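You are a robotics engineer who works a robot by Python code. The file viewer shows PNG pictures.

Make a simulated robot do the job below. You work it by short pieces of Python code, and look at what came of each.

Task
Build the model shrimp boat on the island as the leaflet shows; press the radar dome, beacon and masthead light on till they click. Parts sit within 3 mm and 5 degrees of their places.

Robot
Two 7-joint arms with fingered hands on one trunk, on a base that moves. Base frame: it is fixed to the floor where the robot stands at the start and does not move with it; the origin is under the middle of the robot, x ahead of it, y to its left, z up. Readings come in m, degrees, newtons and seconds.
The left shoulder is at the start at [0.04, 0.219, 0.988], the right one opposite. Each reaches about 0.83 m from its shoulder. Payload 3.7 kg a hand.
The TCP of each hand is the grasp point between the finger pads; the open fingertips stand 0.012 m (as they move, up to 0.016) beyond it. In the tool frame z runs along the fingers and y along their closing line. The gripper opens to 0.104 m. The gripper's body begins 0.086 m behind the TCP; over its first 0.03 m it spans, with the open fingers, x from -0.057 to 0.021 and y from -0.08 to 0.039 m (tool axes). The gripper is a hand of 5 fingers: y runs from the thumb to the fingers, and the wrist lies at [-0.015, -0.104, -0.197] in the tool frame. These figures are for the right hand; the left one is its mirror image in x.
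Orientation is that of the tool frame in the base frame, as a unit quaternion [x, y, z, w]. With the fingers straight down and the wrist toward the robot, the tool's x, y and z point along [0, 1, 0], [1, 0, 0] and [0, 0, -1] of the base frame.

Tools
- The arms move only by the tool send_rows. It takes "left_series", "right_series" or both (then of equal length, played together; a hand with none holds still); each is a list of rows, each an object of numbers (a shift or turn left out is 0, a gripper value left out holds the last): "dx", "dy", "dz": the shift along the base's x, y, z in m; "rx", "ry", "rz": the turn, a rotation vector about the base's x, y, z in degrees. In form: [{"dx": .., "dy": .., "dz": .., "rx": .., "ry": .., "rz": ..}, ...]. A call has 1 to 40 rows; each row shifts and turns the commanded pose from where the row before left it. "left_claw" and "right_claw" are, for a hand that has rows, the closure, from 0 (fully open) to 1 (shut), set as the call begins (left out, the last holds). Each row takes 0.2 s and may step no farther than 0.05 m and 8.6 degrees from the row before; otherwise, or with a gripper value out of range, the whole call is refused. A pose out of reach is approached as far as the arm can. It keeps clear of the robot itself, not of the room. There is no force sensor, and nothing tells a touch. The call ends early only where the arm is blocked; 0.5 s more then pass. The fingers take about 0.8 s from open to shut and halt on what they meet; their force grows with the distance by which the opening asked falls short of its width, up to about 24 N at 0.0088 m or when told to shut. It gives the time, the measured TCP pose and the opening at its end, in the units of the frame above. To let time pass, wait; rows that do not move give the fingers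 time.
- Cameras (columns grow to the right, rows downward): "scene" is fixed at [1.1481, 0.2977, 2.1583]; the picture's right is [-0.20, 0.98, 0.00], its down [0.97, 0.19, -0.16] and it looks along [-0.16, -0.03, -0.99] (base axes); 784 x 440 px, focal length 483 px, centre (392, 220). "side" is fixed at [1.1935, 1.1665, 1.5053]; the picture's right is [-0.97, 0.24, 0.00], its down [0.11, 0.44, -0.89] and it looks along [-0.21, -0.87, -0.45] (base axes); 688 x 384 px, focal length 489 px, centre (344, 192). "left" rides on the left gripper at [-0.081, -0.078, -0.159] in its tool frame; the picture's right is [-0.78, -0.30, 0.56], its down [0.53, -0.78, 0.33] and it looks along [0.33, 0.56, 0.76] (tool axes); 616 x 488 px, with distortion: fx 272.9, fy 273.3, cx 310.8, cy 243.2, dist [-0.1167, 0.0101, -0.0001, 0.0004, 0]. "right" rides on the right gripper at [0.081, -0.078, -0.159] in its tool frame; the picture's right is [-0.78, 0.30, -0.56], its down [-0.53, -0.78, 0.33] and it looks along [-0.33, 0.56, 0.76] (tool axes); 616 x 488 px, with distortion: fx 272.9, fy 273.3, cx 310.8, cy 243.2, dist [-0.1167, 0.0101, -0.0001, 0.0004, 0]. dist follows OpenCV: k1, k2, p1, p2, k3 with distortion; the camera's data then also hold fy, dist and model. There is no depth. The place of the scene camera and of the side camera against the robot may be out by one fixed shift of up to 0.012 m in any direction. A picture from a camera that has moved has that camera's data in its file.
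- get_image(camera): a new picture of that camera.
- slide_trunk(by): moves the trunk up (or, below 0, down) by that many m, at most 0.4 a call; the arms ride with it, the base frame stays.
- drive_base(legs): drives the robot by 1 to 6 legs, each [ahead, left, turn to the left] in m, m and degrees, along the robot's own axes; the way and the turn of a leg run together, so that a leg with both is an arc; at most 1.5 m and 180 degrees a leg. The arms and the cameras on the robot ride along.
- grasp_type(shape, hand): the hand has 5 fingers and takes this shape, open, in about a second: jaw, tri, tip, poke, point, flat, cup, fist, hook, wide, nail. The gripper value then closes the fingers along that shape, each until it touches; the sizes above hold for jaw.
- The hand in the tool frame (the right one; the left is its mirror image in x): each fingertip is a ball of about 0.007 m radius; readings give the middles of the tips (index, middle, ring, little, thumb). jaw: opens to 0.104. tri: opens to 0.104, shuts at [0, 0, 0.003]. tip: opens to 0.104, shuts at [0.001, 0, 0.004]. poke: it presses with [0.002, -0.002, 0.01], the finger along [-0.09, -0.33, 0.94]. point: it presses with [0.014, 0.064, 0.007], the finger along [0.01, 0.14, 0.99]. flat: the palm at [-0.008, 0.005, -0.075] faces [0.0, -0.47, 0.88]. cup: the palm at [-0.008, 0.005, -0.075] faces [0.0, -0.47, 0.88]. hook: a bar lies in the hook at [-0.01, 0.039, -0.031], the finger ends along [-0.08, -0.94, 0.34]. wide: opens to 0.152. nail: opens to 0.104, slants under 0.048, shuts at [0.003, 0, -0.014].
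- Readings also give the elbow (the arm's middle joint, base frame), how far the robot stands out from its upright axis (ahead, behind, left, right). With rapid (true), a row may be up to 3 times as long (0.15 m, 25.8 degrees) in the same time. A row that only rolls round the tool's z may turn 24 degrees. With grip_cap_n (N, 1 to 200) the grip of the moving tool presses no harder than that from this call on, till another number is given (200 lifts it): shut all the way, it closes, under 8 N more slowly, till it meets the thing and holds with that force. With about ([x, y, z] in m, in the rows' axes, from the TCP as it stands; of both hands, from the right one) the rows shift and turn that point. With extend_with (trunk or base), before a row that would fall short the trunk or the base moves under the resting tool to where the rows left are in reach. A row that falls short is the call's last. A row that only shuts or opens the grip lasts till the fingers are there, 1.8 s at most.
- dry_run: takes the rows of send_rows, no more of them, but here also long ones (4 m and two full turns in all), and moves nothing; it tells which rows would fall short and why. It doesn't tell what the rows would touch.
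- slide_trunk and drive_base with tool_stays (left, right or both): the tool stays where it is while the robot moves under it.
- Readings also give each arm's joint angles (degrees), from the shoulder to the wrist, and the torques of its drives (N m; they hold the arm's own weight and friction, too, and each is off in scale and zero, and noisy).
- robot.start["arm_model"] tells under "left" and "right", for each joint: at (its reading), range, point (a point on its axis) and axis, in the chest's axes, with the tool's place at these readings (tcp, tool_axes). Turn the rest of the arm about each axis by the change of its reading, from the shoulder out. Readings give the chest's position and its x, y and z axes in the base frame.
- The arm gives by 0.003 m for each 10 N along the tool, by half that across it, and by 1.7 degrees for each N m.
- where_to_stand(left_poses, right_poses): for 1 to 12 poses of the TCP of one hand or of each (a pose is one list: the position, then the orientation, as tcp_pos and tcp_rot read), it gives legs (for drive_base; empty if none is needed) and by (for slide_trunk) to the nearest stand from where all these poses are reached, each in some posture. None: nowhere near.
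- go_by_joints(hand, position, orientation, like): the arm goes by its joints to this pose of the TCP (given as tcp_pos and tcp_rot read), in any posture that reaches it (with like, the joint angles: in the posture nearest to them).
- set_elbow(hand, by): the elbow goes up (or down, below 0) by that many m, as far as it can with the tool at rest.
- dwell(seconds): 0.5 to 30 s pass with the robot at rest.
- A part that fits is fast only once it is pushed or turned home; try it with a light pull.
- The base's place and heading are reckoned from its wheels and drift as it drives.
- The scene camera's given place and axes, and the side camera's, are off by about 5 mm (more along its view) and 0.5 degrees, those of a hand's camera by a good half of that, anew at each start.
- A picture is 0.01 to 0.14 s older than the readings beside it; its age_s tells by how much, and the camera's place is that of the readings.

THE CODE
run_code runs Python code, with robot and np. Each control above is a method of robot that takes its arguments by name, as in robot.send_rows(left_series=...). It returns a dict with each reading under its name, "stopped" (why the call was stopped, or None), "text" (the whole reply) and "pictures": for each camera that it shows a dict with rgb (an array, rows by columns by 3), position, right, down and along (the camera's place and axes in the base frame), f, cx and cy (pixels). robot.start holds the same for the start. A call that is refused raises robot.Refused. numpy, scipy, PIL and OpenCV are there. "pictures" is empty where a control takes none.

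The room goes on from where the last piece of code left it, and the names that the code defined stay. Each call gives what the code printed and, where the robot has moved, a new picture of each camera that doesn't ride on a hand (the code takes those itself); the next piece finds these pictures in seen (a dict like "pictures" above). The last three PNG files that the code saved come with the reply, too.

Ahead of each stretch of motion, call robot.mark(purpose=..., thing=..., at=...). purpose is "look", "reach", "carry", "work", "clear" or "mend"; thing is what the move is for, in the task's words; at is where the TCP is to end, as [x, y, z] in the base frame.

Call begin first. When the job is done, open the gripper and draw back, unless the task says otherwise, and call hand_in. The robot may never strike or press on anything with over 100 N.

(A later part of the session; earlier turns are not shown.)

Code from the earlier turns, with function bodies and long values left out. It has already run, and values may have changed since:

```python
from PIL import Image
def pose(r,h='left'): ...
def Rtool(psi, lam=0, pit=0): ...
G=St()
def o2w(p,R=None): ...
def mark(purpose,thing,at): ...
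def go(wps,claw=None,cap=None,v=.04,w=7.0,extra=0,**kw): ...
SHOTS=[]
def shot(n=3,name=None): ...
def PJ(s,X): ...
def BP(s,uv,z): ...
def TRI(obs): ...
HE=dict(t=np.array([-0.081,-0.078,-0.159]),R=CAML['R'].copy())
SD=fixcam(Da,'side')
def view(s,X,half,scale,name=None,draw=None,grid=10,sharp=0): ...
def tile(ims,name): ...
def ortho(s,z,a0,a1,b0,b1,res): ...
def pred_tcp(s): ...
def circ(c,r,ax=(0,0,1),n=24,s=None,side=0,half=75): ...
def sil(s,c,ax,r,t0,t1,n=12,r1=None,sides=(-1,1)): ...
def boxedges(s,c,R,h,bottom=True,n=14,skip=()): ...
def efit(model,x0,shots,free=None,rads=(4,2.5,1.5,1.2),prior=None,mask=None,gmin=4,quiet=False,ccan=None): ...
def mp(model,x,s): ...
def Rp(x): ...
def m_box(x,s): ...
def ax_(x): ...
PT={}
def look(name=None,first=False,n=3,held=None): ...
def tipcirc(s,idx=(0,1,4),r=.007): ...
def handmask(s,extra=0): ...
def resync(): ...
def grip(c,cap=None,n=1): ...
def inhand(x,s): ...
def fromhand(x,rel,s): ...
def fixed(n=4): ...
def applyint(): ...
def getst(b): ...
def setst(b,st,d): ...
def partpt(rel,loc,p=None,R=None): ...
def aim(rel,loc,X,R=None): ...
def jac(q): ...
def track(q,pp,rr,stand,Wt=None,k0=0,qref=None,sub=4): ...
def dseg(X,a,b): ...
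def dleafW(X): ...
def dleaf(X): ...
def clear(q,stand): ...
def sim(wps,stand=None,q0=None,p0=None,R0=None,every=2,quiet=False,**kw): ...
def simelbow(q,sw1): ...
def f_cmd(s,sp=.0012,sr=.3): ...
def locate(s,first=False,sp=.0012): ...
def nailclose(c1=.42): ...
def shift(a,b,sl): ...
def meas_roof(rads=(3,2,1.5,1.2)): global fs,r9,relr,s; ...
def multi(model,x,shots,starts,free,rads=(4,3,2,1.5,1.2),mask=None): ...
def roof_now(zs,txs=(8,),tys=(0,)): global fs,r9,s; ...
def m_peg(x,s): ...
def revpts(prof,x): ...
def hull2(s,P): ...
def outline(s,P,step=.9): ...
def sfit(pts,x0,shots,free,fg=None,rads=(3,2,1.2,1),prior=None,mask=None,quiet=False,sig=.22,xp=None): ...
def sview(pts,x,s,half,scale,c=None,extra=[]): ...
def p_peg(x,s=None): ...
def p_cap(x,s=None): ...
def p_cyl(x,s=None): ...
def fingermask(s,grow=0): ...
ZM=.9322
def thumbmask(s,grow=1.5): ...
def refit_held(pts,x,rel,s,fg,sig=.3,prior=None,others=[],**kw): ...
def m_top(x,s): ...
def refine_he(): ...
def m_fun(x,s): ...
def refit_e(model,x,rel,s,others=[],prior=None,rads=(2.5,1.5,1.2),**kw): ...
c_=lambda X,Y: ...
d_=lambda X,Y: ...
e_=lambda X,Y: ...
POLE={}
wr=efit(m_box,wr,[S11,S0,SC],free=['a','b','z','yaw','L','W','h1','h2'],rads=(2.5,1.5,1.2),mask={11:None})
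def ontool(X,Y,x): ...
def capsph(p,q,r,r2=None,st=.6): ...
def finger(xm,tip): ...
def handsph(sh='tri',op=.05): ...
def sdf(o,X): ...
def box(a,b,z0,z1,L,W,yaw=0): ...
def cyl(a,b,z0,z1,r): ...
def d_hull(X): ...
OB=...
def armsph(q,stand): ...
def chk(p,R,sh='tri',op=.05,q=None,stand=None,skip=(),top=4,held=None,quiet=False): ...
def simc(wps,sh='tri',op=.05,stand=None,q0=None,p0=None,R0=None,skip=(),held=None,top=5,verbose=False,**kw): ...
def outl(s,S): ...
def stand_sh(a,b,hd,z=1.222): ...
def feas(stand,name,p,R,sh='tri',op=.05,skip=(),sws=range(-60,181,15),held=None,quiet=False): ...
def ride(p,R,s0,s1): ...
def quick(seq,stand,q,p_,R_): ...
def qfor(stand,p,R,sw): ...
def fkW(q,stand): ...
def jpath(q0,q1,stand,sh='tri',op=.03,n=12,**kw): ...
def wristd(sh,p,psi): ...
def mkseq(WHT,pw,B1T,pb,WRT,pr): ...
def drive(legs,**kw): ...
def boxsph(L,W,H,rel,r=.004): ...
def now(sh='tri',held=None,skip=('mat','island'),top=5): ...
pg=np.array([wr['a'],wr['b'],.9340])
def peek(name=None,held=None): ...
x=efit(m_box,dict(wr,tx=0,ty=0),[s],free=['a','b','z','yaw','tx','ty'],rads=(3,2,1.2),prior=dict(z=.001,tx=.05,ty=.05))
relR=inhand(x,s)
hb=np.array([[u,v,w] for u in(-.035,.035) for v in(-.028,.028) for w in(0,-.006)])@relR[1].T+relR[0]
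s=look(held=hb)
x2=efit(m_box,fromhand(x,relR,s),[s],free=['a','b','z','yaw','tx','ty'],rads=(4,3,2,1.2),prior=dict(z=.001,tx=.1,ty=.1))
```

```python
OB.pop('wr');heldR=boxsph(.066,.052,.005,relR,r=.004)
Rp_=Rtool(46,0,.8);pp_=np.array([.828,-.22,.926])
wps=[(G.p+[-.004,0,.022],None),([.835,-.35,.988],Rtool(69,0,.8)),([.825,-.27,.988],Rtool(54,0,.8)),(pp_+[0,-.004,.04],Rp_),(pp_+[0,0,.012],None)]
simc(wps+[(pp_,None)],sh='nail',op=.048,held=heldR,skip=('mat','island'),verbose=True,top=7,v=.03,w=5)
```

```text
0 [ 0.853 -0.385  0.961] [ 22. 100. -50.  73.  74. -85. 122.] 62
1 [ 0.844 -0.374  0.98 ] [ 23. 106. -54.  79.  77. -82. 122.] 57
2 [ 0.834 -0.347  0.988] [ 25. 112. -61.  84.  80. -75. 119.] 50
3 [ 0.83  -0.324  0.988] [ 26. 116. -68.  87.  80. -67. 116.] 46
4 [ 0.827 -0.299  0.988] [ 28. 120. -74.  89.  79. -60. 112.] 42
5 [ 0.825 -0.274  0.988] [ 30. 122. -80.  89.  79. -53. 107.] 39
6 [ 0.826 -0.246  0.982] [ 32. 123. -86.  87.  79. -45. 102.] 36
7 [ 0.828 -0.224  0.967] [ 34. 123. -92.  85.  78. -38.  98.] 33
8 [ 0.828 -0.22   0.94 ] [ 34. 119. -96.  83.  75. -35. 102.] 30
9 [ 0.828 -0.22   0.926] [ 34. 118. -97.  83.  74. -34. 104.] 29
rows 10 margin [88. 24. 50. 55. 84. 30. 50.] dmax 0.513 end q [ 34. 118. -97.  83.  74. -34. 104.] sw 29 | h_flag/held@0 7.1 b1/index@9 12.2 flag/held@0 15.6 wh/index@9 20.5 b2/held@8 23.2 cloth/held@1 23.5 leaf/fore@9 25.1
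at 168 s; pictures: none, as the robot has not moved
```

```python
r=go(wps,v=.03,w=5);print(np.array(G.last['left_fingertips'])[[0,4]])
s=look('l.png',held=hb);s['em']=handmask(s);now('nail',heldR)
x3=efit(m_box,fromhand(x2,inhand(x2,SHOTS[-2]),s),[s],free=['a','b','z','yaw','tx','ty'],rads=(5,3,2,1.2),prior=dict(z=.001,tx=.2,ty=.2))
view(s,G.p,(70,70),6,'a.png',draw=[mp(m_box,x3,s),tipcirc(s,(0,4))]);print(inhand(x3,s)[0])
```

```text
t 170.9 stop None tcp [ 0.8281 -0.2199  0.9382] [46.16  0.02  0.58] err [0.1 0.1 0.2] w 0.0465 J [34.3, 119.9, -95.7, 84.0, 75.3, -35.1, 102.0] sw 30 d 0.480 leaf 0.034 stand [  0.088  -0.519 -65.295   1.222]
[[-0.0013  0.0299 -0.0131]
 [ 0.     -0.0316 -0.0134]]
shot 66 {'g': 92, 'd': 0} med 0.12 sd [0.69 0.3  0.53] TCP [ 0.8265 -0.2193  0.9372] [46.09 -0.1   0.7 ] vs cmd [-1.5   0.65 -0.82] [-0.15 -0.    0.09]
b1/index 18.8 wh/index 24.1 b2/held 24.2 leaf/fore 30.0 hatch/held 43.4
fit n [57] med 0.09 a=826.4(0.1) b=-220.0(0.4) z=947.9(0.6) yaw=-43.16°(0.21) tx=4.33°(0.70) ty=3.27°(0.38)
crop 66 u=X/6+243.5 v=Y/6+227.5 (840, 840)
[-0.0004 -0.0004 -0.0107]
at 171 s; pictures: scene, side, l.png, a.png
```

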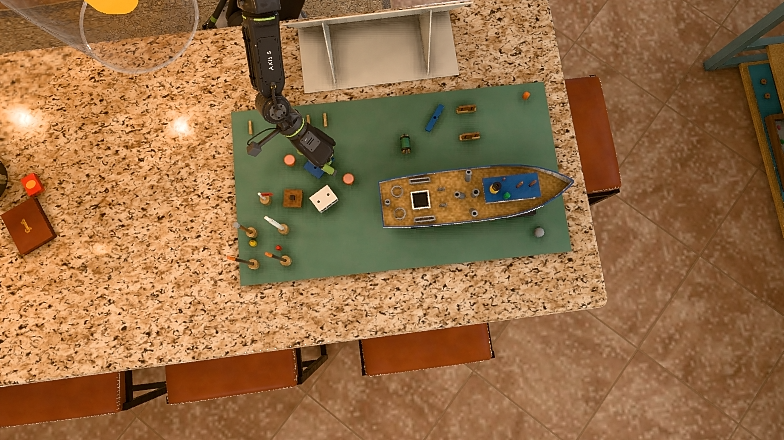

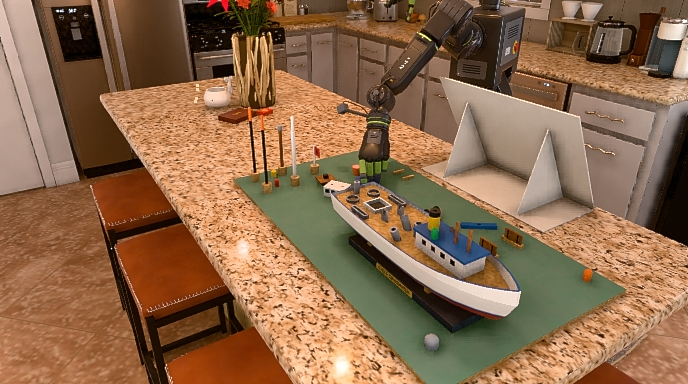

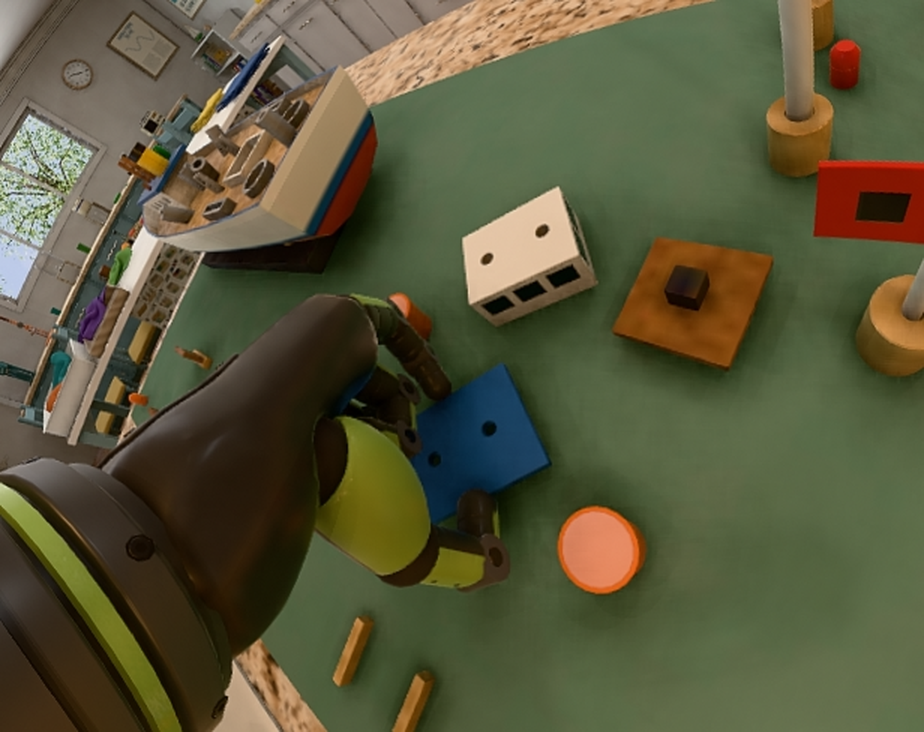

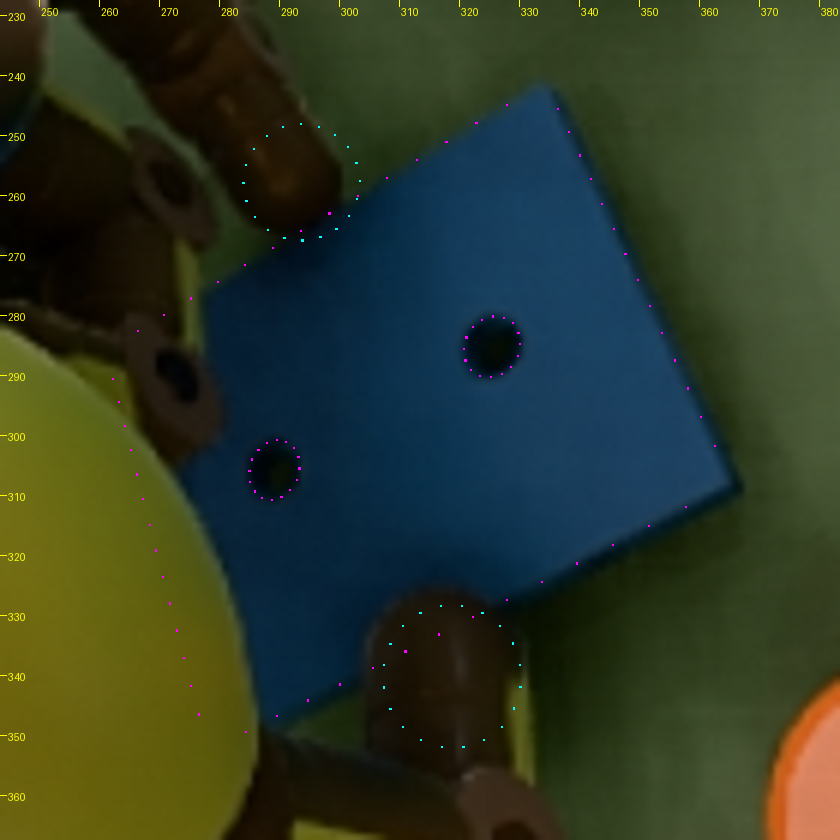

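```python
G.p=G.p+[.001,-.0005,.0008]
go([(G.p-[0,0,.0115],None)],v=.005)
mark('clear','wheelhouse roof',G.p+[0,0,.009])
go([(G.p+[0,0,.010],None)],claw=.42,cap=200,v=.0035,extra=1);print(np.array(G.last['left_fingertips'])[[0,4]])
s=look('l.png',held=hb);s['em']=handmask(s)
wr.update(efit(m_box,dict(wr,a=x3['a']+.001,b=x3['b'],yaw=x3['yaw']),[s],free=['a','b','yaw'],rads=(4,3,2,1.2)))
OB['wr']=box(wr['a'],wr['b'],ZM,.9372,.066,.052,np.degrees(wr['yaw']))
for i in(56,58,59,60,62,66,67): SHOTS[i]['em']=handmask(SHOTS[i])
tile([view(SHOTS[i],[.905,-.295,.945],(45,45),5) for i in(56,59,66)],'a.png')
```

```text
t 172.5 stop None tcp [ 0.8288 -0.2188  0.9283] [45.79  0.16  0.67] err [1.3 1.  1.8] w 0.0465 J [34.5, 118.5, -97.0, 83.4, 74.0, -34.0, 103.6] sw 29 d 0.482 leaf 0.030 stand [  0.088  -0.519 -65.294   1.222]
t 174.0 stop None tcp [ 0.8279 -0.2203  0.9364] [45.79  0.27  0.64] err [ 0.4 -0.5 -0.1] w 0.0604 J [34.3, 119.8, -95.8, 84.1, 75.0, -34.8, 102.1] sw 30 d 0.480 leaf 0.033 stand [  0.088  -0.519 -65.294   1.222]
[[ 0.0001  0.0368 -0.0035]
 [-0.0008 -0.0378 -0.0062]]
shot 67 {'g': 94, 'd': 0} med 0.13 sd [0.68 0.28 0.53] TCP [ 0.8266 -0.2201  0.936 ] [45.77  0.02  0.69] vs cmd [-0.88 -0.3  -0.5 ] [ 0.08  0.09 -0.32]
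fit n [67] med 0.09 a=826.1(0.1) b=-221.7(0.1) yaw=-43.91°(0.19)
crop 56 u=X/5+397.5 v=Y/5+293.5 (450, 450)
crop 59 u=X/5+296.5 v=Y/5+46.5 (450, 450)
crop 66 u=X/5+411.5 v=Y/5+157.5 (450, 450)
at 174 s; pictures: scene, side, l.png, a.png
```

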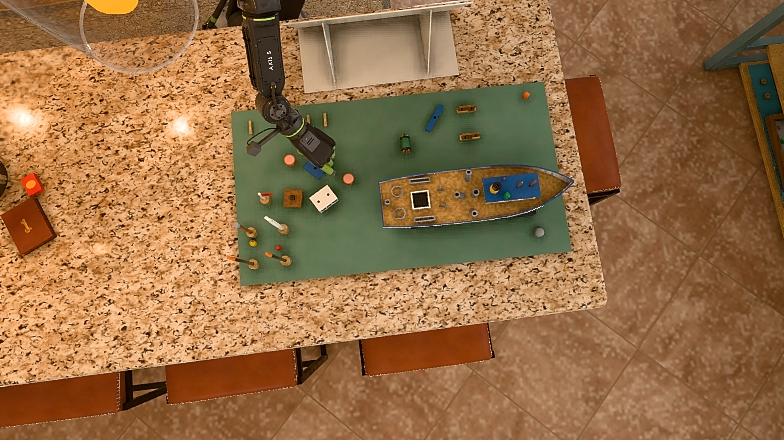

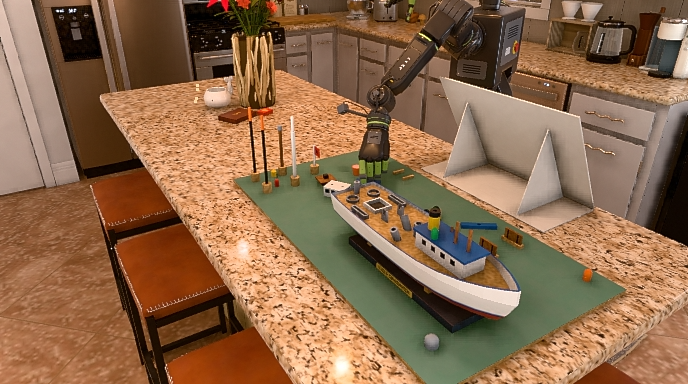

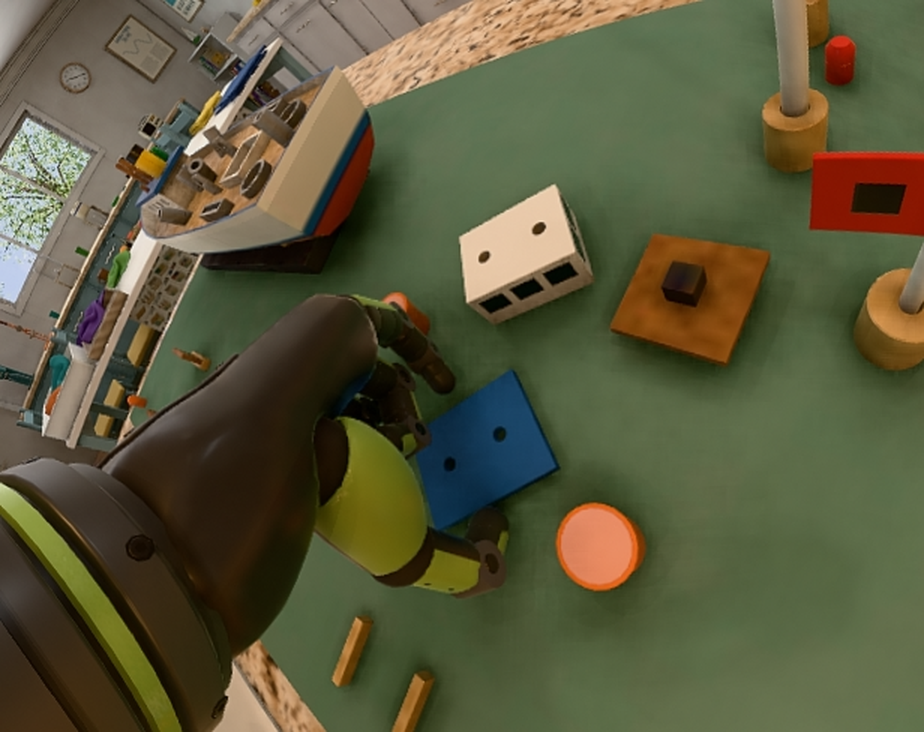

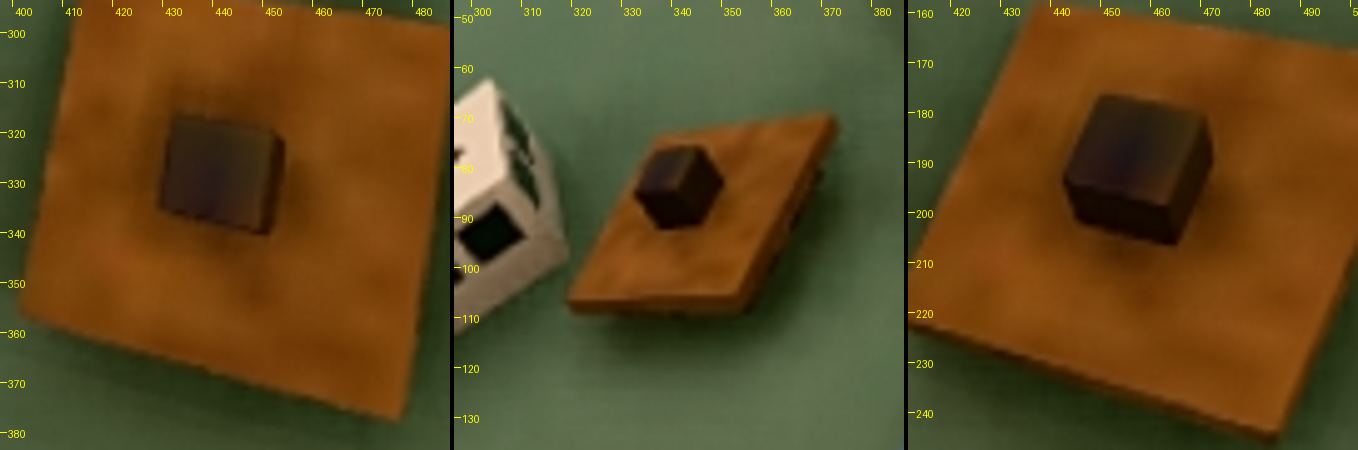

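```python
def m_hatch(x,s):
    R=Rp(x);top=np.array([x['a'],x['b'],x['z']])
    o=boxedges(s,top-R[:,2]*x['H']/2,R,[x['L']/2,x['W']/2,x['H']/2])
    return o+boxedges(s,top+R[:,2]*x['kh']/2,R,[x['k']/2,x['k']/2,x['kh']/2],n=7)
ob=[(SHOTS[56],(478,378)),(SHOTS[59],(354,105.7)),(SHOTS[66],(486,243.5))]
try: print(TRI(ob))
except Exception as e: print(e)
hs=[SHOTS[i] for i in(56,58,59,66,67,62)]
ha=multi(m_hatch,dict(a=.903,b=-.294,z=.946,yaw=np.radians(-6),L=.046,W=.046,H=.004,k=.012,kh=.011),hs,[dict(z=z,yaw=np.radians(y)) for z in(.943,.947) for y in(-4,-8)],['a','b','z','yaw','L','W','H','k','kh'])
tile([view(SHOTS[i],[.905,-.295,.945],(55,55),5,draw=[mp(m_hatch,ha,SHOTS[i])]) for i in(56,59,66)],'a.png')
```

```text
(array([ 0.8849, -0.3143,  0.9435]), [[0.3, -0.3], [-0.9, 0.6], [0.2, -0.1]])
fit n [71, 99, 88, 88, 95, 85] med 0.24 a=904.4(0.1) b=-294.1(0.0) z=944.6(0.1) yaw=-8.63°(0.11) L=46.0(0.2) W=45.7(0.1) H=0.1(0.1) k=11.4(0.1) kh=10.5(0.1)
crop 56 u=X/5+387.5 v=Y/5+283.5 (550, 550)
crop 59 u=X/5+286.5 v=Y/5+36.5 (550, 550)
crop 66 u=X/5+401.5 v=Y/5+147.5 (550, 550)
at 174 s; pictures: a.png
```

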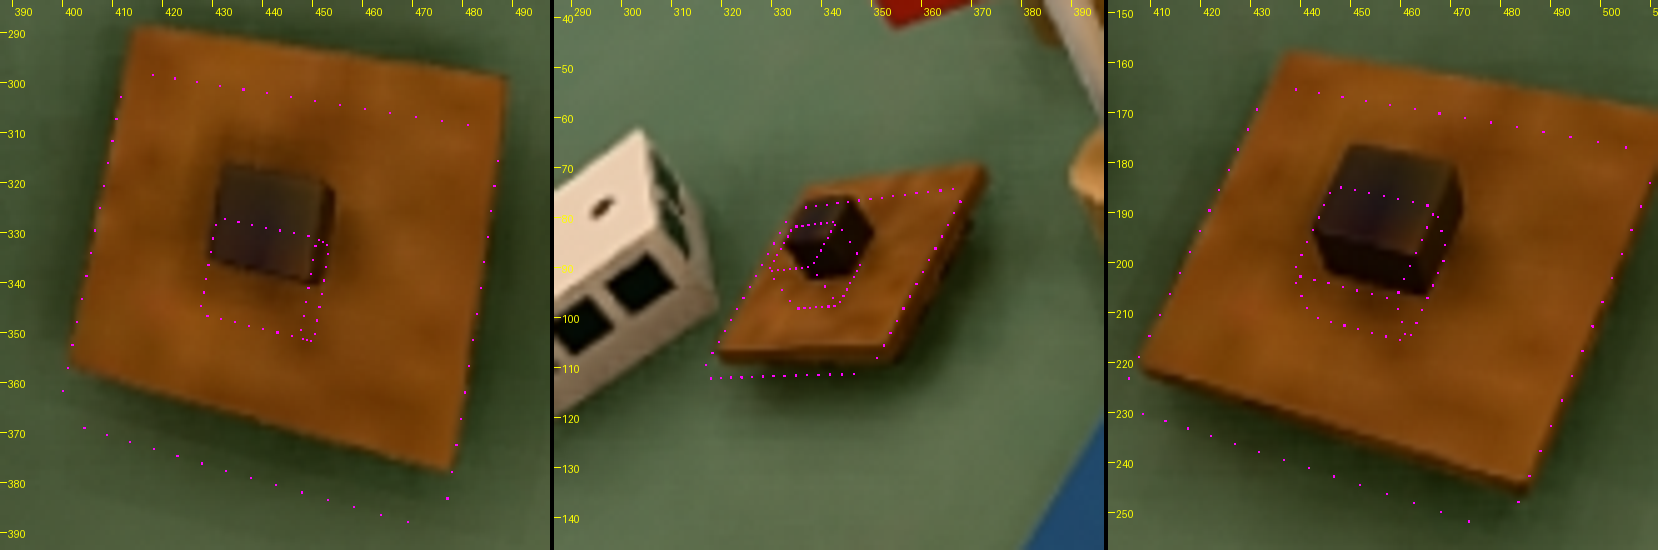

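```python
ha=efit(m_hatch,dict(ha,a=.9108,b=-.2949,z=.944,H=.004),hs,free=['a','b','z','yaw','L','W','H','k','kh'],rads=(2.5,1.5,1.2),prior=dict(H=.001))
tile([view(SHOTS[i],[.91,-.295,.945],(55,55),5,draw=[mp(m_hatch,ha,SHOTS[i])]) for i in(56,59,66)],'a.png')
OB['hatch']=box(ha['a'],ha['b'],ZM,ha['z'],ha['L'],ha['W'],np.degrees(ha['yaw']));OB['knob']=box(ha['a'],ha['b'],ZM,ha['z']+ha['kh'],ha['k'],ha['k'],np.degrees(ha['yaw']))
# cloth corner
print(TRI([(SHOTS[66],(546,107.5)),(SHOTS[56],(519,326)),(SHOTS[59],(339.5,15.5))]))
stM=stand_sh(1.48,-.17,105);yw=np.degrees(ha['yaw'])
for psi,lam in[(180,0),(180,15),(180,22),(180,30),(270,0),(270,-10),(270,10)]:
  for sh in('tip',):
    feas(stM,'hatch %d %d'%(psi,lam),[ha['a'],ha['b'],ha['z']+.0115],Rtool(psi+yw,lam),sh,.022,skip=('hatch','knob','wh','wr','mat','island','red'))
```

```text
fit n [121, 129, 131, 83, 124, 124] med 0.24 a=911.1(0.0) b=-295.0(0.0) z=944.5(0.1) yaw=-8.83°(0.11) L=45.7(0.1) W=45.7(0.1) H=4.0(0.1) k=11.7(0.1) kh=10.7(0.1)
crop 56 u=X/5+387.5 v=Y/5+274.5 (550, 550)
crop 59 u=X/5+287.5 v=Y/5+32.5 (550, 550)
crop 66 u=X/5+403.5 v=Y/5+139.5 (550, 550)
(array([ 0.9069, -0.3322,  1.0154]), [[-0.3, 0.3], [1.2, -0.9], [-2.0, 1.1]])
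hatch 180 0 d 0.498 sw [] [] best 0 27 mast -12 [   6.  120.  -97.   78. -114.  -18.  -88.] | hand mast/wrist -39 cloth/little -7 out2/wrist 9
hatch 180 15 d 0.477 sw [-60] [30] best -60 43 mast 15 [109.  51. 104.  85. -63. -42. -97.] | hand cloth/little -2 mast/wrist -1 out2/wrist 21
hatch 180 22 d 0.470 sw [-60] [180] best -60 41 mast 33 [ 108.   48.  106.   87.  -60.  -35. -102.] | hand cloth/little 5 mast/wrist 17 flag/little 34
hatch 180 30 d 0.465 sw [-60] [180] best -60 38 mast 55 [ 105.   45.  109.   89.  -54.  -27. -110.] | hand cloth/little 13 mast/wrist 34 h_mast/thumb 39
hatch 270 0 d 0.543 sw [-60] [180] best 45 40 out2 66 [ 32. 106. -77.  62.  90. -75. 119.] | hand cloth/index -2 flag/index 14 mast/palm 18
hatch 270 -10 d 0.511 sw [-60] [180] best 45 36 out2 58 [ 38. 111. -84.  74.  82. -68. 133.] | hand cloth/index -10 mast/palm 3 flag/index 12
hatch 270 10 d 0.577 sw [-60] [180] best 15 40 mast 95 [-26. 106. -47.  46. 123. -72. 100.] | hand cloth/middle -8 flag/index 17 h_flag/index 19
at 174 s; pictures: a.png
```

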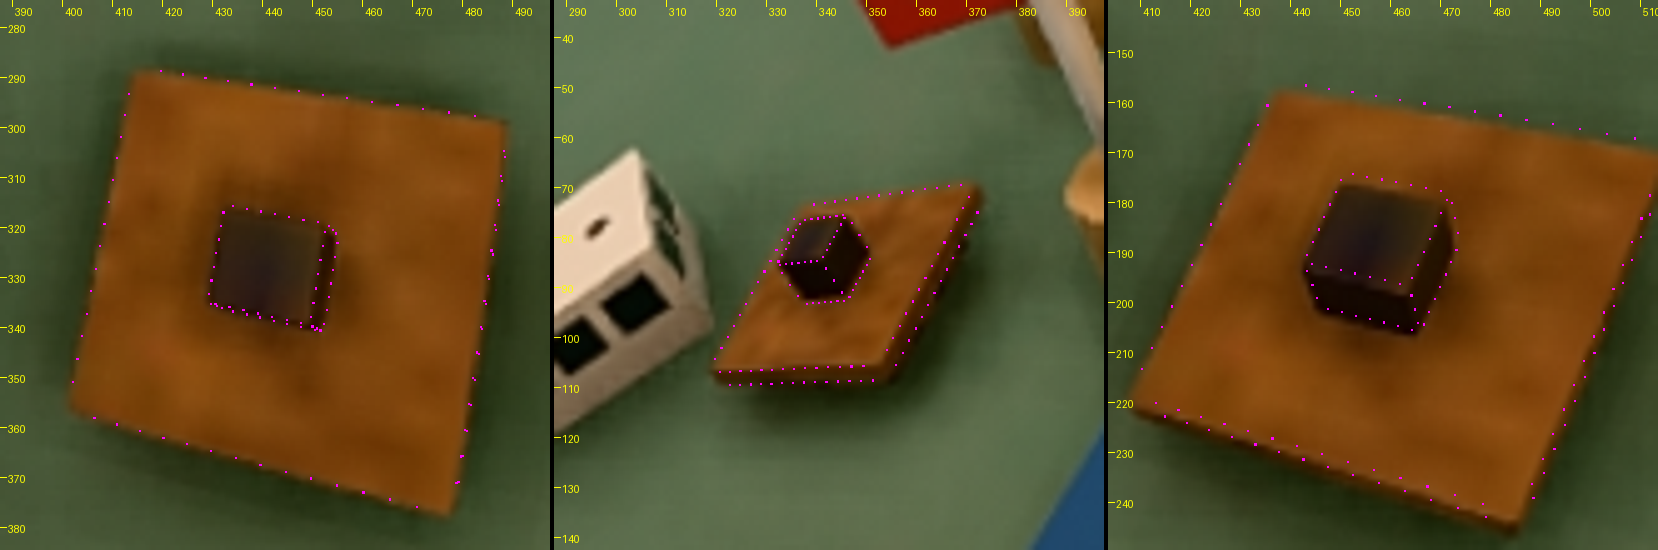

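```python
OB['cloth']=box(.9075,-.346,.992,1.016,.003,.029)
print(G.yaw,G.off,[ (i,np.round(s['C'],2).tolist(),np.round(s['Rc'][2],2).tolist()) for i,s in enumerate(SHOTS) if i<8 or i in(52,53,58,60,62)])
def orthoG(s,z,name=None,a0=-.6,a1=3.2,b0=-1.2,b1=2.6,res=.005):
    im=Image.fromarray(ortho(s,z,a0,a1,b0,b1,res));d=ImageDraw.Draw(im)
    for a in np.arange(-.5,3.2,.5): d.line([(0,(a-a0)/res),(im.width,(a-a0)/res)],fill=(255,255,0));d.text((2,(a-a0)/res),'a%.1f'%a)
    for b in np.arange(-1,2.6,.5): d.line([((b-b0)/res,0),((b-b0)/res,im.height)],fill=(255,255,0));d.text(((b-b0)/res,2),'b%.1f'%b)
    return im
from PIL import ImageDraw
F=fixed(4)
tile([orthoG(F[0],0),orthoG(SHOTS[52],0)],'a.png')
tile([Image.fromarray(SHOTS[i]['rgb'][:420,:330]).resize((825,1050),Image.BICUBIC) for i in(52,60)],'b.png')
```

```text
17.494350330715 [ 0.0023 -0.013   0.    ] [(0, [0.49, 0.12, 1.38], [0.63, 0.14, -0.76]), (1, [0.66, 0.15, 1.33], [0.45, 0.46, -0.76]), (2, [0.66, 0.15, 1.33], [0.45, 0.46, -0.76]), (3, [0.82, 0.2, 1.17], [0.02, 0.65, -0.76]), (4, [0.82, 0.19, 1.12], [0.02, 0.65, -0.76]), (5, [0.89, 0.15, 1.3], [0.56, 0.33, -0.76]), (6, [0.89, 0.15, 1.29], [0.56, 0.33, -0.76]), (7, [0.89, 0.15, 1.28], [0.56, 0.33, -0.76]), (52, [0.7, 0.21, 1.29], [0.58, 0.33, -0.75]), (53, [0.7, -0.5, 1.29], [0.58, 0.33, -0.75]), (58, [0.71, -0.46, 1.14], [0.17, 0.64, -0.75]), (60, [0.91, -0.26, 1.12], [0.0, 0.66, -0.75]), (62, [0.92, -0.48, 1.13], [-0.18, 0.64, -0.75])]
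at 174 s; pictures: a.png, b.png
```

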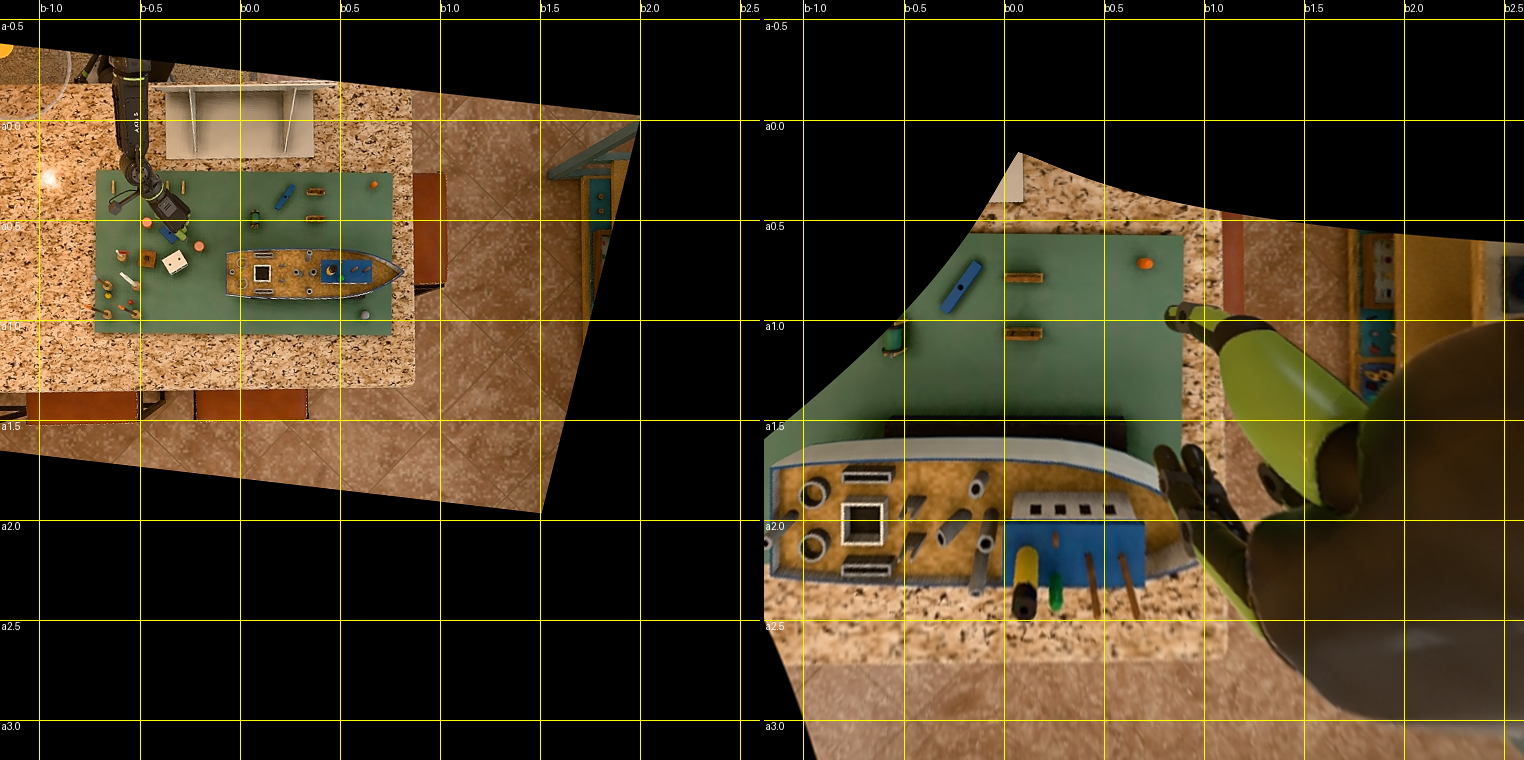

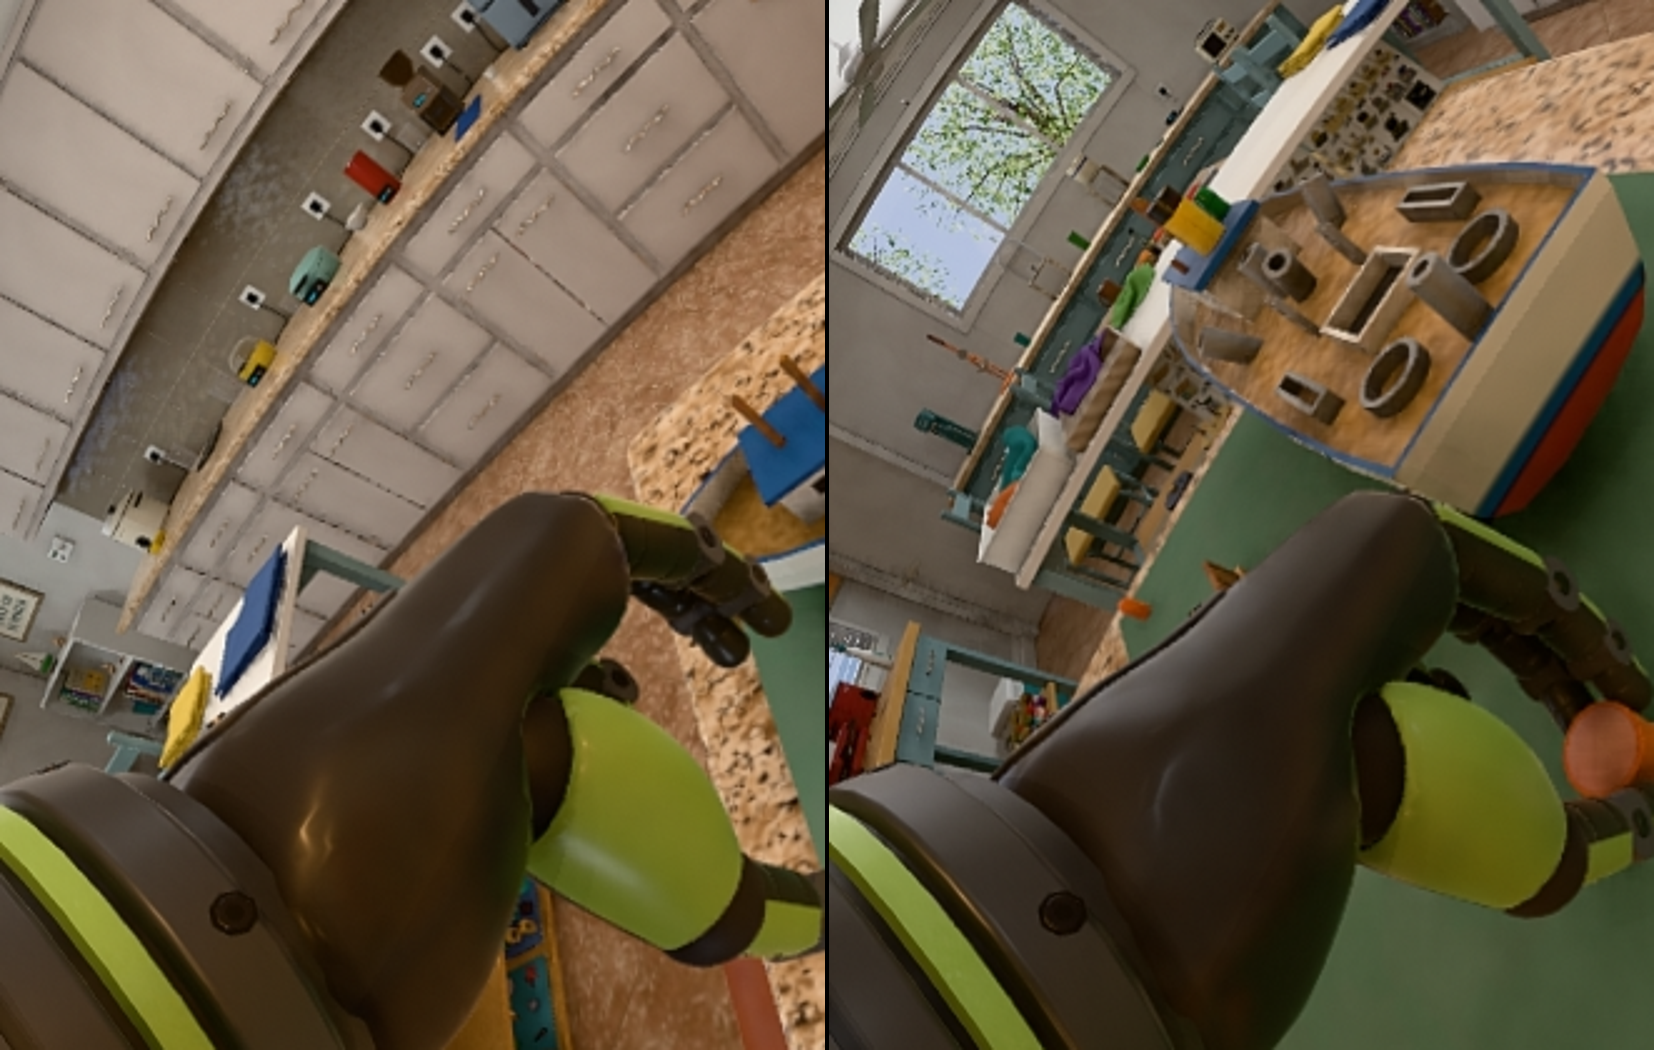

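```python
print('table corner',TRI([(SHOTS[52],(119,211)),(SHOTS[53],(72,270))]))
print('near corner',BP(SHOTS[60],np.array([[76.,234.]]),.88), 'sidecam',SD['C'],PJ(SHOTS[52],SD['C']),PJ(SHOTS[53],SD['C']))
print(PT['red'],PT['yellow'])
red=sfit(p_cap,PT['red'],[SHOTS[i] for i in(56,66,67,54,55,58)],['a','b','r','H','d'],fg=(170,15,10),sig=.25)
yel=sfit(p_cap,PT['yellow'],[SHOTS[i] for i in(62,63,64,65)]+F,['a','b','r','H','d'],fg=(190,140,5),sig=.18)
tile([sview(p_cap,red,SHOTS[i],30,7) for i in(56,66)]+[sview(p_cap,yel,SHOTS[i],30,7) for i in(62,64)],'a.png')
```

```text
table corner (array([2.0725, 1.5128, 0.8614]), [[-0.6, -0.5], [0.8, 0.6]])
near corner [[0.3483 1.2615 0.88  ]] sidecam [1.498  0.7437 1.503 ] [[-6.1311 77.2615]] [[-53.5164 240.7471]]
{'a': 1.03489528788707, 'b': -0.3405098329213704, 'z': 0.9322, 'r': 0.0055294808137887974, 'H': 0.018297250242496014, 'd': 0.006} {'a': 1.0158845295523091, 'b': -0.4034385535383119, 'z': 0.9322, 'r': 0.0069920839555170896, 'H': 0.020621385922921464, 'd': 0.006}
sfit n [87, 101, 101, 46, 48, 60] med 0.22 a=1034.5(0.1) b=-341.0(0.0) r=6.0(0.0) H=20.1(0.3) d=4.8(0.6)
sfit n [97, 104, 106, 99, 24, 25] med 0.13 a=1015.5(0.1) b=-403.5(0.0) r=7.5(0.0) H=16.4(0.3) d=1.6(0.3)
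crop 56 u=X/7+474.5 v=Y/7+116.5 (420, 420)
crop 66 u=X/7+531.5 v=Y/7+3.5 (420, 420)
crop 62 u=X/7+477.5 v=Y/7+131.5 (420, 420)
crop 64 u=X/7+475.5 v=Y/7+84.5 (420, 420)
at 174 s; pictures: a.png
```

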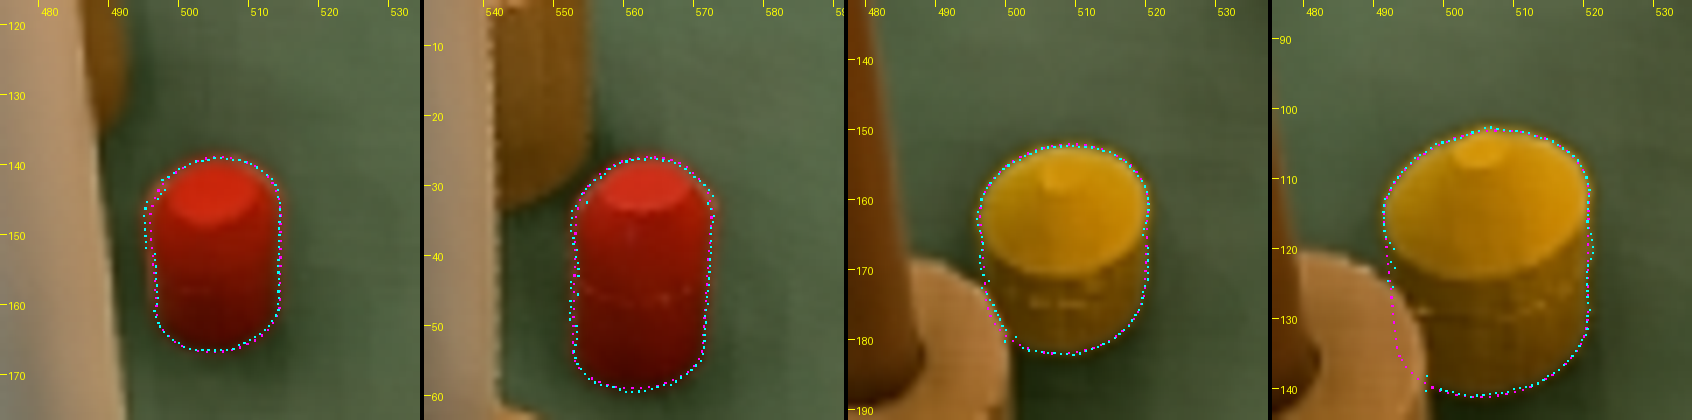

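```python
PT['red'].update(red);PT['yellow'].update(a=yel['a'],b=yel['b'])
OB['red']=cyl(red['a'],red['b'],ZM,ZM+.02,.006);OB['yellow']=cyl(yel['a'],yel['b'],ZM,ZM+.019,.0073)
for i in range(53,68): SHOTS[i]['em']=handmask(SHOTS[i])
def m_rod(x,s):
    ax=ax_(x);c=np.array([x['a'],x['b'],x['z']]);return sil(s,c,ax,x['r'],x['t0'],x['t1'],30)
def m_hold(x,s):
    top=np.array([x['a'],x['b'],x['z']]);return sil(s,top,(0,0,1),x['r'],-.02,-.003,8)+[circ(top,x['r'],(0,0,1),24,s,1),circ(top,x['r'],(0,0,1),24,s,-1),circ([x['a'],x['b'],ZM],x['r'],(0,0,1),24,s,1,60)]
ROD={};HOLD={};ss=[SHOTS[i] for i in(53,54,55,56,58,59,62,63,66)]
for k,r_,t1 in[('mast',.005,.125),('out1',.0035,.145),('out2',.0035,.145),('boom',.0045,.105),('flag',.003,.03)]:
    p0,p1=POLE[k];d=p1-p0;print(k)
    HOLD[k]=efit(m_hold,dict(a=p0[0],b=p0[1],z=.956,r=.0135),ss,rads=(2.5,1.5,1.2))
    ROD[k]=efit(m_rod,dict(a=p0[0],b=p0[1],z=.956,r=r_,t0=.012,t1=t1,tx=-d[1]/d[2],ty=d[0]/d[2]),ss+F,free=['a','b','r','tx','ty'],rads=(2.5,1.5,1.2))
tile([view(SHOTS[i],[1.0,-.36,1.03],(130,130),3,draw=[np.vstack([mp(m_rod,ROD[k],SHOTS[i]) for k in ROD]),np.vstack([mp(m_hold,HOLD[k],SHOTS[i]) for k in ROD])],grid=20) for i in(54,62)],'a.png')
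```

```text
mast
fit n [0, 37, 40, 47, 33, 37, 49, 49, 39] med 0.27 a=989.0(0.1) b=-323.8(0.0) z=956.0(0.1) r=12.0(0.0)
fit n [0, 59, 57, 58, 18, 5, 56, 36, 18, 60, 59] med 0.13 a=988.9(0.1) b=-323.8(0.0) r=5.1(0.0) tx=-0.00°(0.04) ty=-0.00°(0.06)
out1
fit n [51, 46, 49, 49, 9, 0, 45, 46, 0] med 0.25 a=1068.2(0.1) b=-404.7(0.0) z=956.3(0.1) r=12.0(0.0)
fit n [60, 60, 60, 20, 0, 0, 26, 10, 0, 60, 60] med 0.12 a=1067.6(0.1) b=-404.9(0.1) r=3.8(0.0) tx=-0.11°(0.05) ty=0.43°(0.14)
out2
fit n [47, 33, 37, 25, 16, 2, 30, 29, 21] med 0.23 a=1068.3(0.1) b=-323.8(0.1) z=956.3(0.1) r=12.9(0.1)
fit n [60, 60, 60, 2, 0, 0, 4, 2, 0, 60, 60] med 0.08 a=1069.2(0.3) b=-324.8(0.2) r=3.7(0.0) tx=-0.07°(0.12) ty=0.00°(0.22)
boom
fit n [50, 51, 49, 16, 50, 32, 49, 49, 0] med 0.25 a=988.4(0.1) b=-404.0(0.0) z=956.0(0.1) r=11.8(0.0)
fit n [57, 60, 60, 0, 7, 0, 58, 44, 0, 60, 60] med 0.14 a=988.2(0.1) b=-403.8(0.1) r=4.3(0.0) tx=0.14°(0.11) ty=-0.21°(0.12)
flag
fit n [49, 30, 31, 25, 50, 49, 49, 48, 17] med 0.22 a=908.8(0.0) b=-362.9(0.0) z=955.8(0.1) r=11.9(0.0)
fit n [55, 54, 60, 44, 60, 60, 60, 60, 6, 55, 60] med 0.13 a=908.8(0.1) b=-362.4(0.1) r=3.1(0.0) tx=-0.68°(0.30) ty=-0.25°(0.20)
crop 54 u=X/3+75.5 v=Y/3+-0.5 (780, 756)
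crop 62 u=X/3+281.5 v=Y/3+-0.5 (780, 576)
at 174 s; pictures: a.png
```

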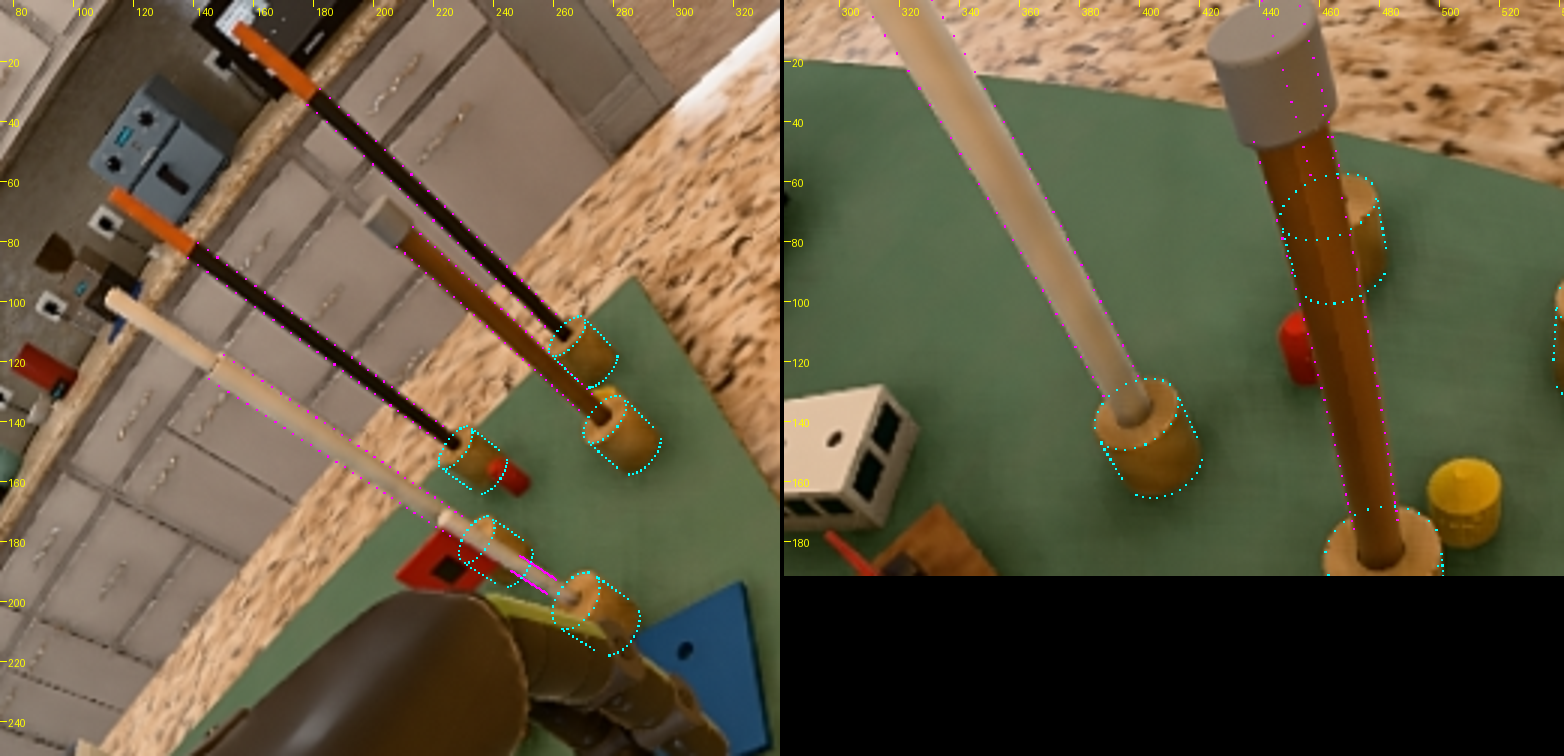

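```python
PP=dict(mast=(.9889,-.3238,.005,1.122),out1=(1.0683,-.4044,.0036,1.138),out2=(1.0688,-.3242,.0036,1.138),boom=(.9884,-.4039,.0043,1.08),flag=(.9088,-.3627,.003,1.016))
for k,(a,b,r_,zt) in PP.items(): OB[k]=cyl(a,b,.94,zt,r_);OB['h_'+k]=cyl(a,b,ZM,.956,.012)
OB['boomcap']=cyl(.9884,-.4039,1.068,1.08,.0057)
near=['mast','out1','out2','boom','boomcap','flag','cloth','h_mast','h_out1','h_out2','h_boom','h_flag','hatch','knob','wh']
def hclear(p,R,S,keys):
    X=p+S[:,:3]@R.T;return min((sdf(OB[k],X)-S[:,3]).min() for k in keys)
def search(c,sh,op,keys,zt=.010,lams=range(-50,51,10),pits=(-15,0,15),step=10,topn=8):
    S=np.vstack(list(handsph(sh,op).values()));out=[]
    for psi in range(-180,180,step):
        for lam in lams:
            for pit in pits:
                R=Rtool(psi,lam,pit);p=np.array([c[0],c[1],ZM+zt])-R@[0,0,.004]
                X=p+S[:,:3]@R.T;low=(X[:,2]-S[:,3]).min()-ZM
                out.append((round(1e3*min(hclear(p,R,S,keys),low*4+.004),1),psi,lam,pit))
    out.sort(reverse=True);return out[:topn]
for sh in('tip','tri'):
    print('red',sh,search((red['a'],red['b']),sh,.02,near+['yellow']))
    print('yellow',sh,search((yel['a'],yel['b']),sh,.022,near))
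```

```text
red tip [(np.float64(2.0), 120, 50, -15), (np.float64(1.1), -90, -30, 0), (np.float64(0.7), -90, -40, 0), (np.float64(-0.6), 80, 50, -15), (np.float64(-1.2), -10, 20, 0), (np.float64(-1.2), -110, 50, -15), (np.float64(-1.3), 140, 50, 0), (np.float64(-1.6), -90, -50, 0)]
yellow tip [(np.float64(0.6), -130, -40, 15), (np.float64(0.4), -80, 40, -15), (np.float64(-0.2), -130, -50, 15), (np.float64(-0.5), 90, -30, -15), (np.float64(-1.1), 80, -30, -15), (np.float64(-1.2), 50, -30, 15), (np.float64(-1.3), 130, -40, 0), (np.float64(-1.4), 60, -30, 0)]
red tri [(np.float64(-1.0), -90, -30, 0), (np.float64(-1.3), -10, 20, 0), (np.float64(-1.3), -100, -40, 15), (np.float64(-1.5), -100, -50, 15), (np.float64(-1.6), -100, -30, 15), (np.float64(-1.7), -110, -30, 15), (np.float64(-2.4), 20, -30, 15), (np.float64(-2.8), -80, -30, 0)]
yellow tri [(np.float64(2.7), 90, -40, 15), (np.float64(2.2), 70, -40, 15), (np.float64(2.1), 80, -40, 15), (np.float64(1.9), 90, -50, 15), (np.float64(1.9), 80, -50, 15), (np.float64(1.6), 100, -40, 15), (np.float64(1.3), 100, -50, 15), (np.float64(1.2), 70, -30, 15)]
at 174 s; pictures: none, as the robot has not moved
```

```python
HS={op:np.vstack(list(handsph('tri',op).values())) for op in(.102,.075,.045,.012)}
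def sweep(c,r_,keys,psis,lams,pits,gap=.003,ops=(.102,.075,.045,.012),topn=8):
    out=[]
    for psi in psis:
        for lam in lams:
            for pit in pits:
                R=Rtool(psi,lam,pit);back=np.sqrt((r_+.007+gap)**2-.0085**2)
                tipm=np.array([c[0],c[1],ZM+.0095+.0085*abs(np.sin(np.radians(lam)))])+np.array([np.cos(np.radians(psi)),np.sin(np.radians(psi)),0])*back
                p=tipm-R@[0,.058,.003]
                out.append((round(1e3*min(hclear(p,R,HS[o],keys) for o in ops),1),psi,lam,pit,np.round(p,4).tolist()))
    out.sort(reverse=True);return out[:topn]
for x in sweep((red['a'],red['b']),.006,near+['yellow'],range(-130,-20,4),range(-24,25,4),(0,)): print(x)
for x in sweep((red['a'],red['b']),.006,near+['yellow'],list(range(120,181,4))+list(range(-180,-130,4)),range(-24,25,4),(0,),topn=4): print(x)
print('open only')
for x in sweep((red['a'],red['b']),.006,near+['yellow'],range(-130,-20,6),range(-24,25,6),(0,-10,-20),ops=(.102,)): print(x)
```

```text
(np.float64(3.8), -62, 0, 0, [1.0136, -0.3018, 0.9447])
(np.float64(3.6), -70, 4, 0, [1.0191, -0.2993, 0.9453])
(np.float64(3.3), -58, 0, 0, [1.011, -0.3033, 0.9447])
(np.float64(3.2), -58, -4, 0, [1.0111, -0.3032, 0.9453])
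(np.float64(2.9), -58, -8, 0, [1.0113, -0.3031, 0.9459])
(np.float64(2.3), -62, -8, 0, [1.014, -0.3016, 0.9459])
(np.float64(2.1), -62, -4, 0, [1.0138, -0.3017, 0.9453])
(np.float64(2.0), -66, 4, 0, [1.0162, -0.3005, 0.9453])
(np.float64(-3.8), 160, 4, 0, [1.0763, -0.356, 0.9453])
(np.float64(-4.6), 140, -24, 0, [1.0678, -0.3705, 0.9479])
(np.float64(-5.2), 168, 0, 0, [1.078, -0.3503, 0.9447])
(np.float64(-5.8), 164, 4, 0, [1.0773, -0.3531, 0.9453])
open only
(np.float64(10.4), -130, -24, -10, [1.0662, -0.3114, 0.9571])
(np.float64(6.9), -118, -24, -20, [1.0614, -0.3101, 0.9659])
(np.float64(6.4), -124, -24, -10, [1.063, -0.3083, 0.9571])
(np.float64(6.0), -112, -24, -20, [1.058, -0.3075, 0.9659])
(np.float64(5.9), -52, -6, 0, [1.0074, -0.3058, 0.9456])
(np.float64(5.8), -46, -6, 0, [1.0039, -0.3088, 0.9456])
(np.float64(4.9), -58, -6, 0, [1.0112, -0.3032, 0.9456])
(np.float64(4.5), -106, -24, -20, [1.0544, -0.3052, 0.9659])
at 174 s; pictures: none, as the robot has not moved
```

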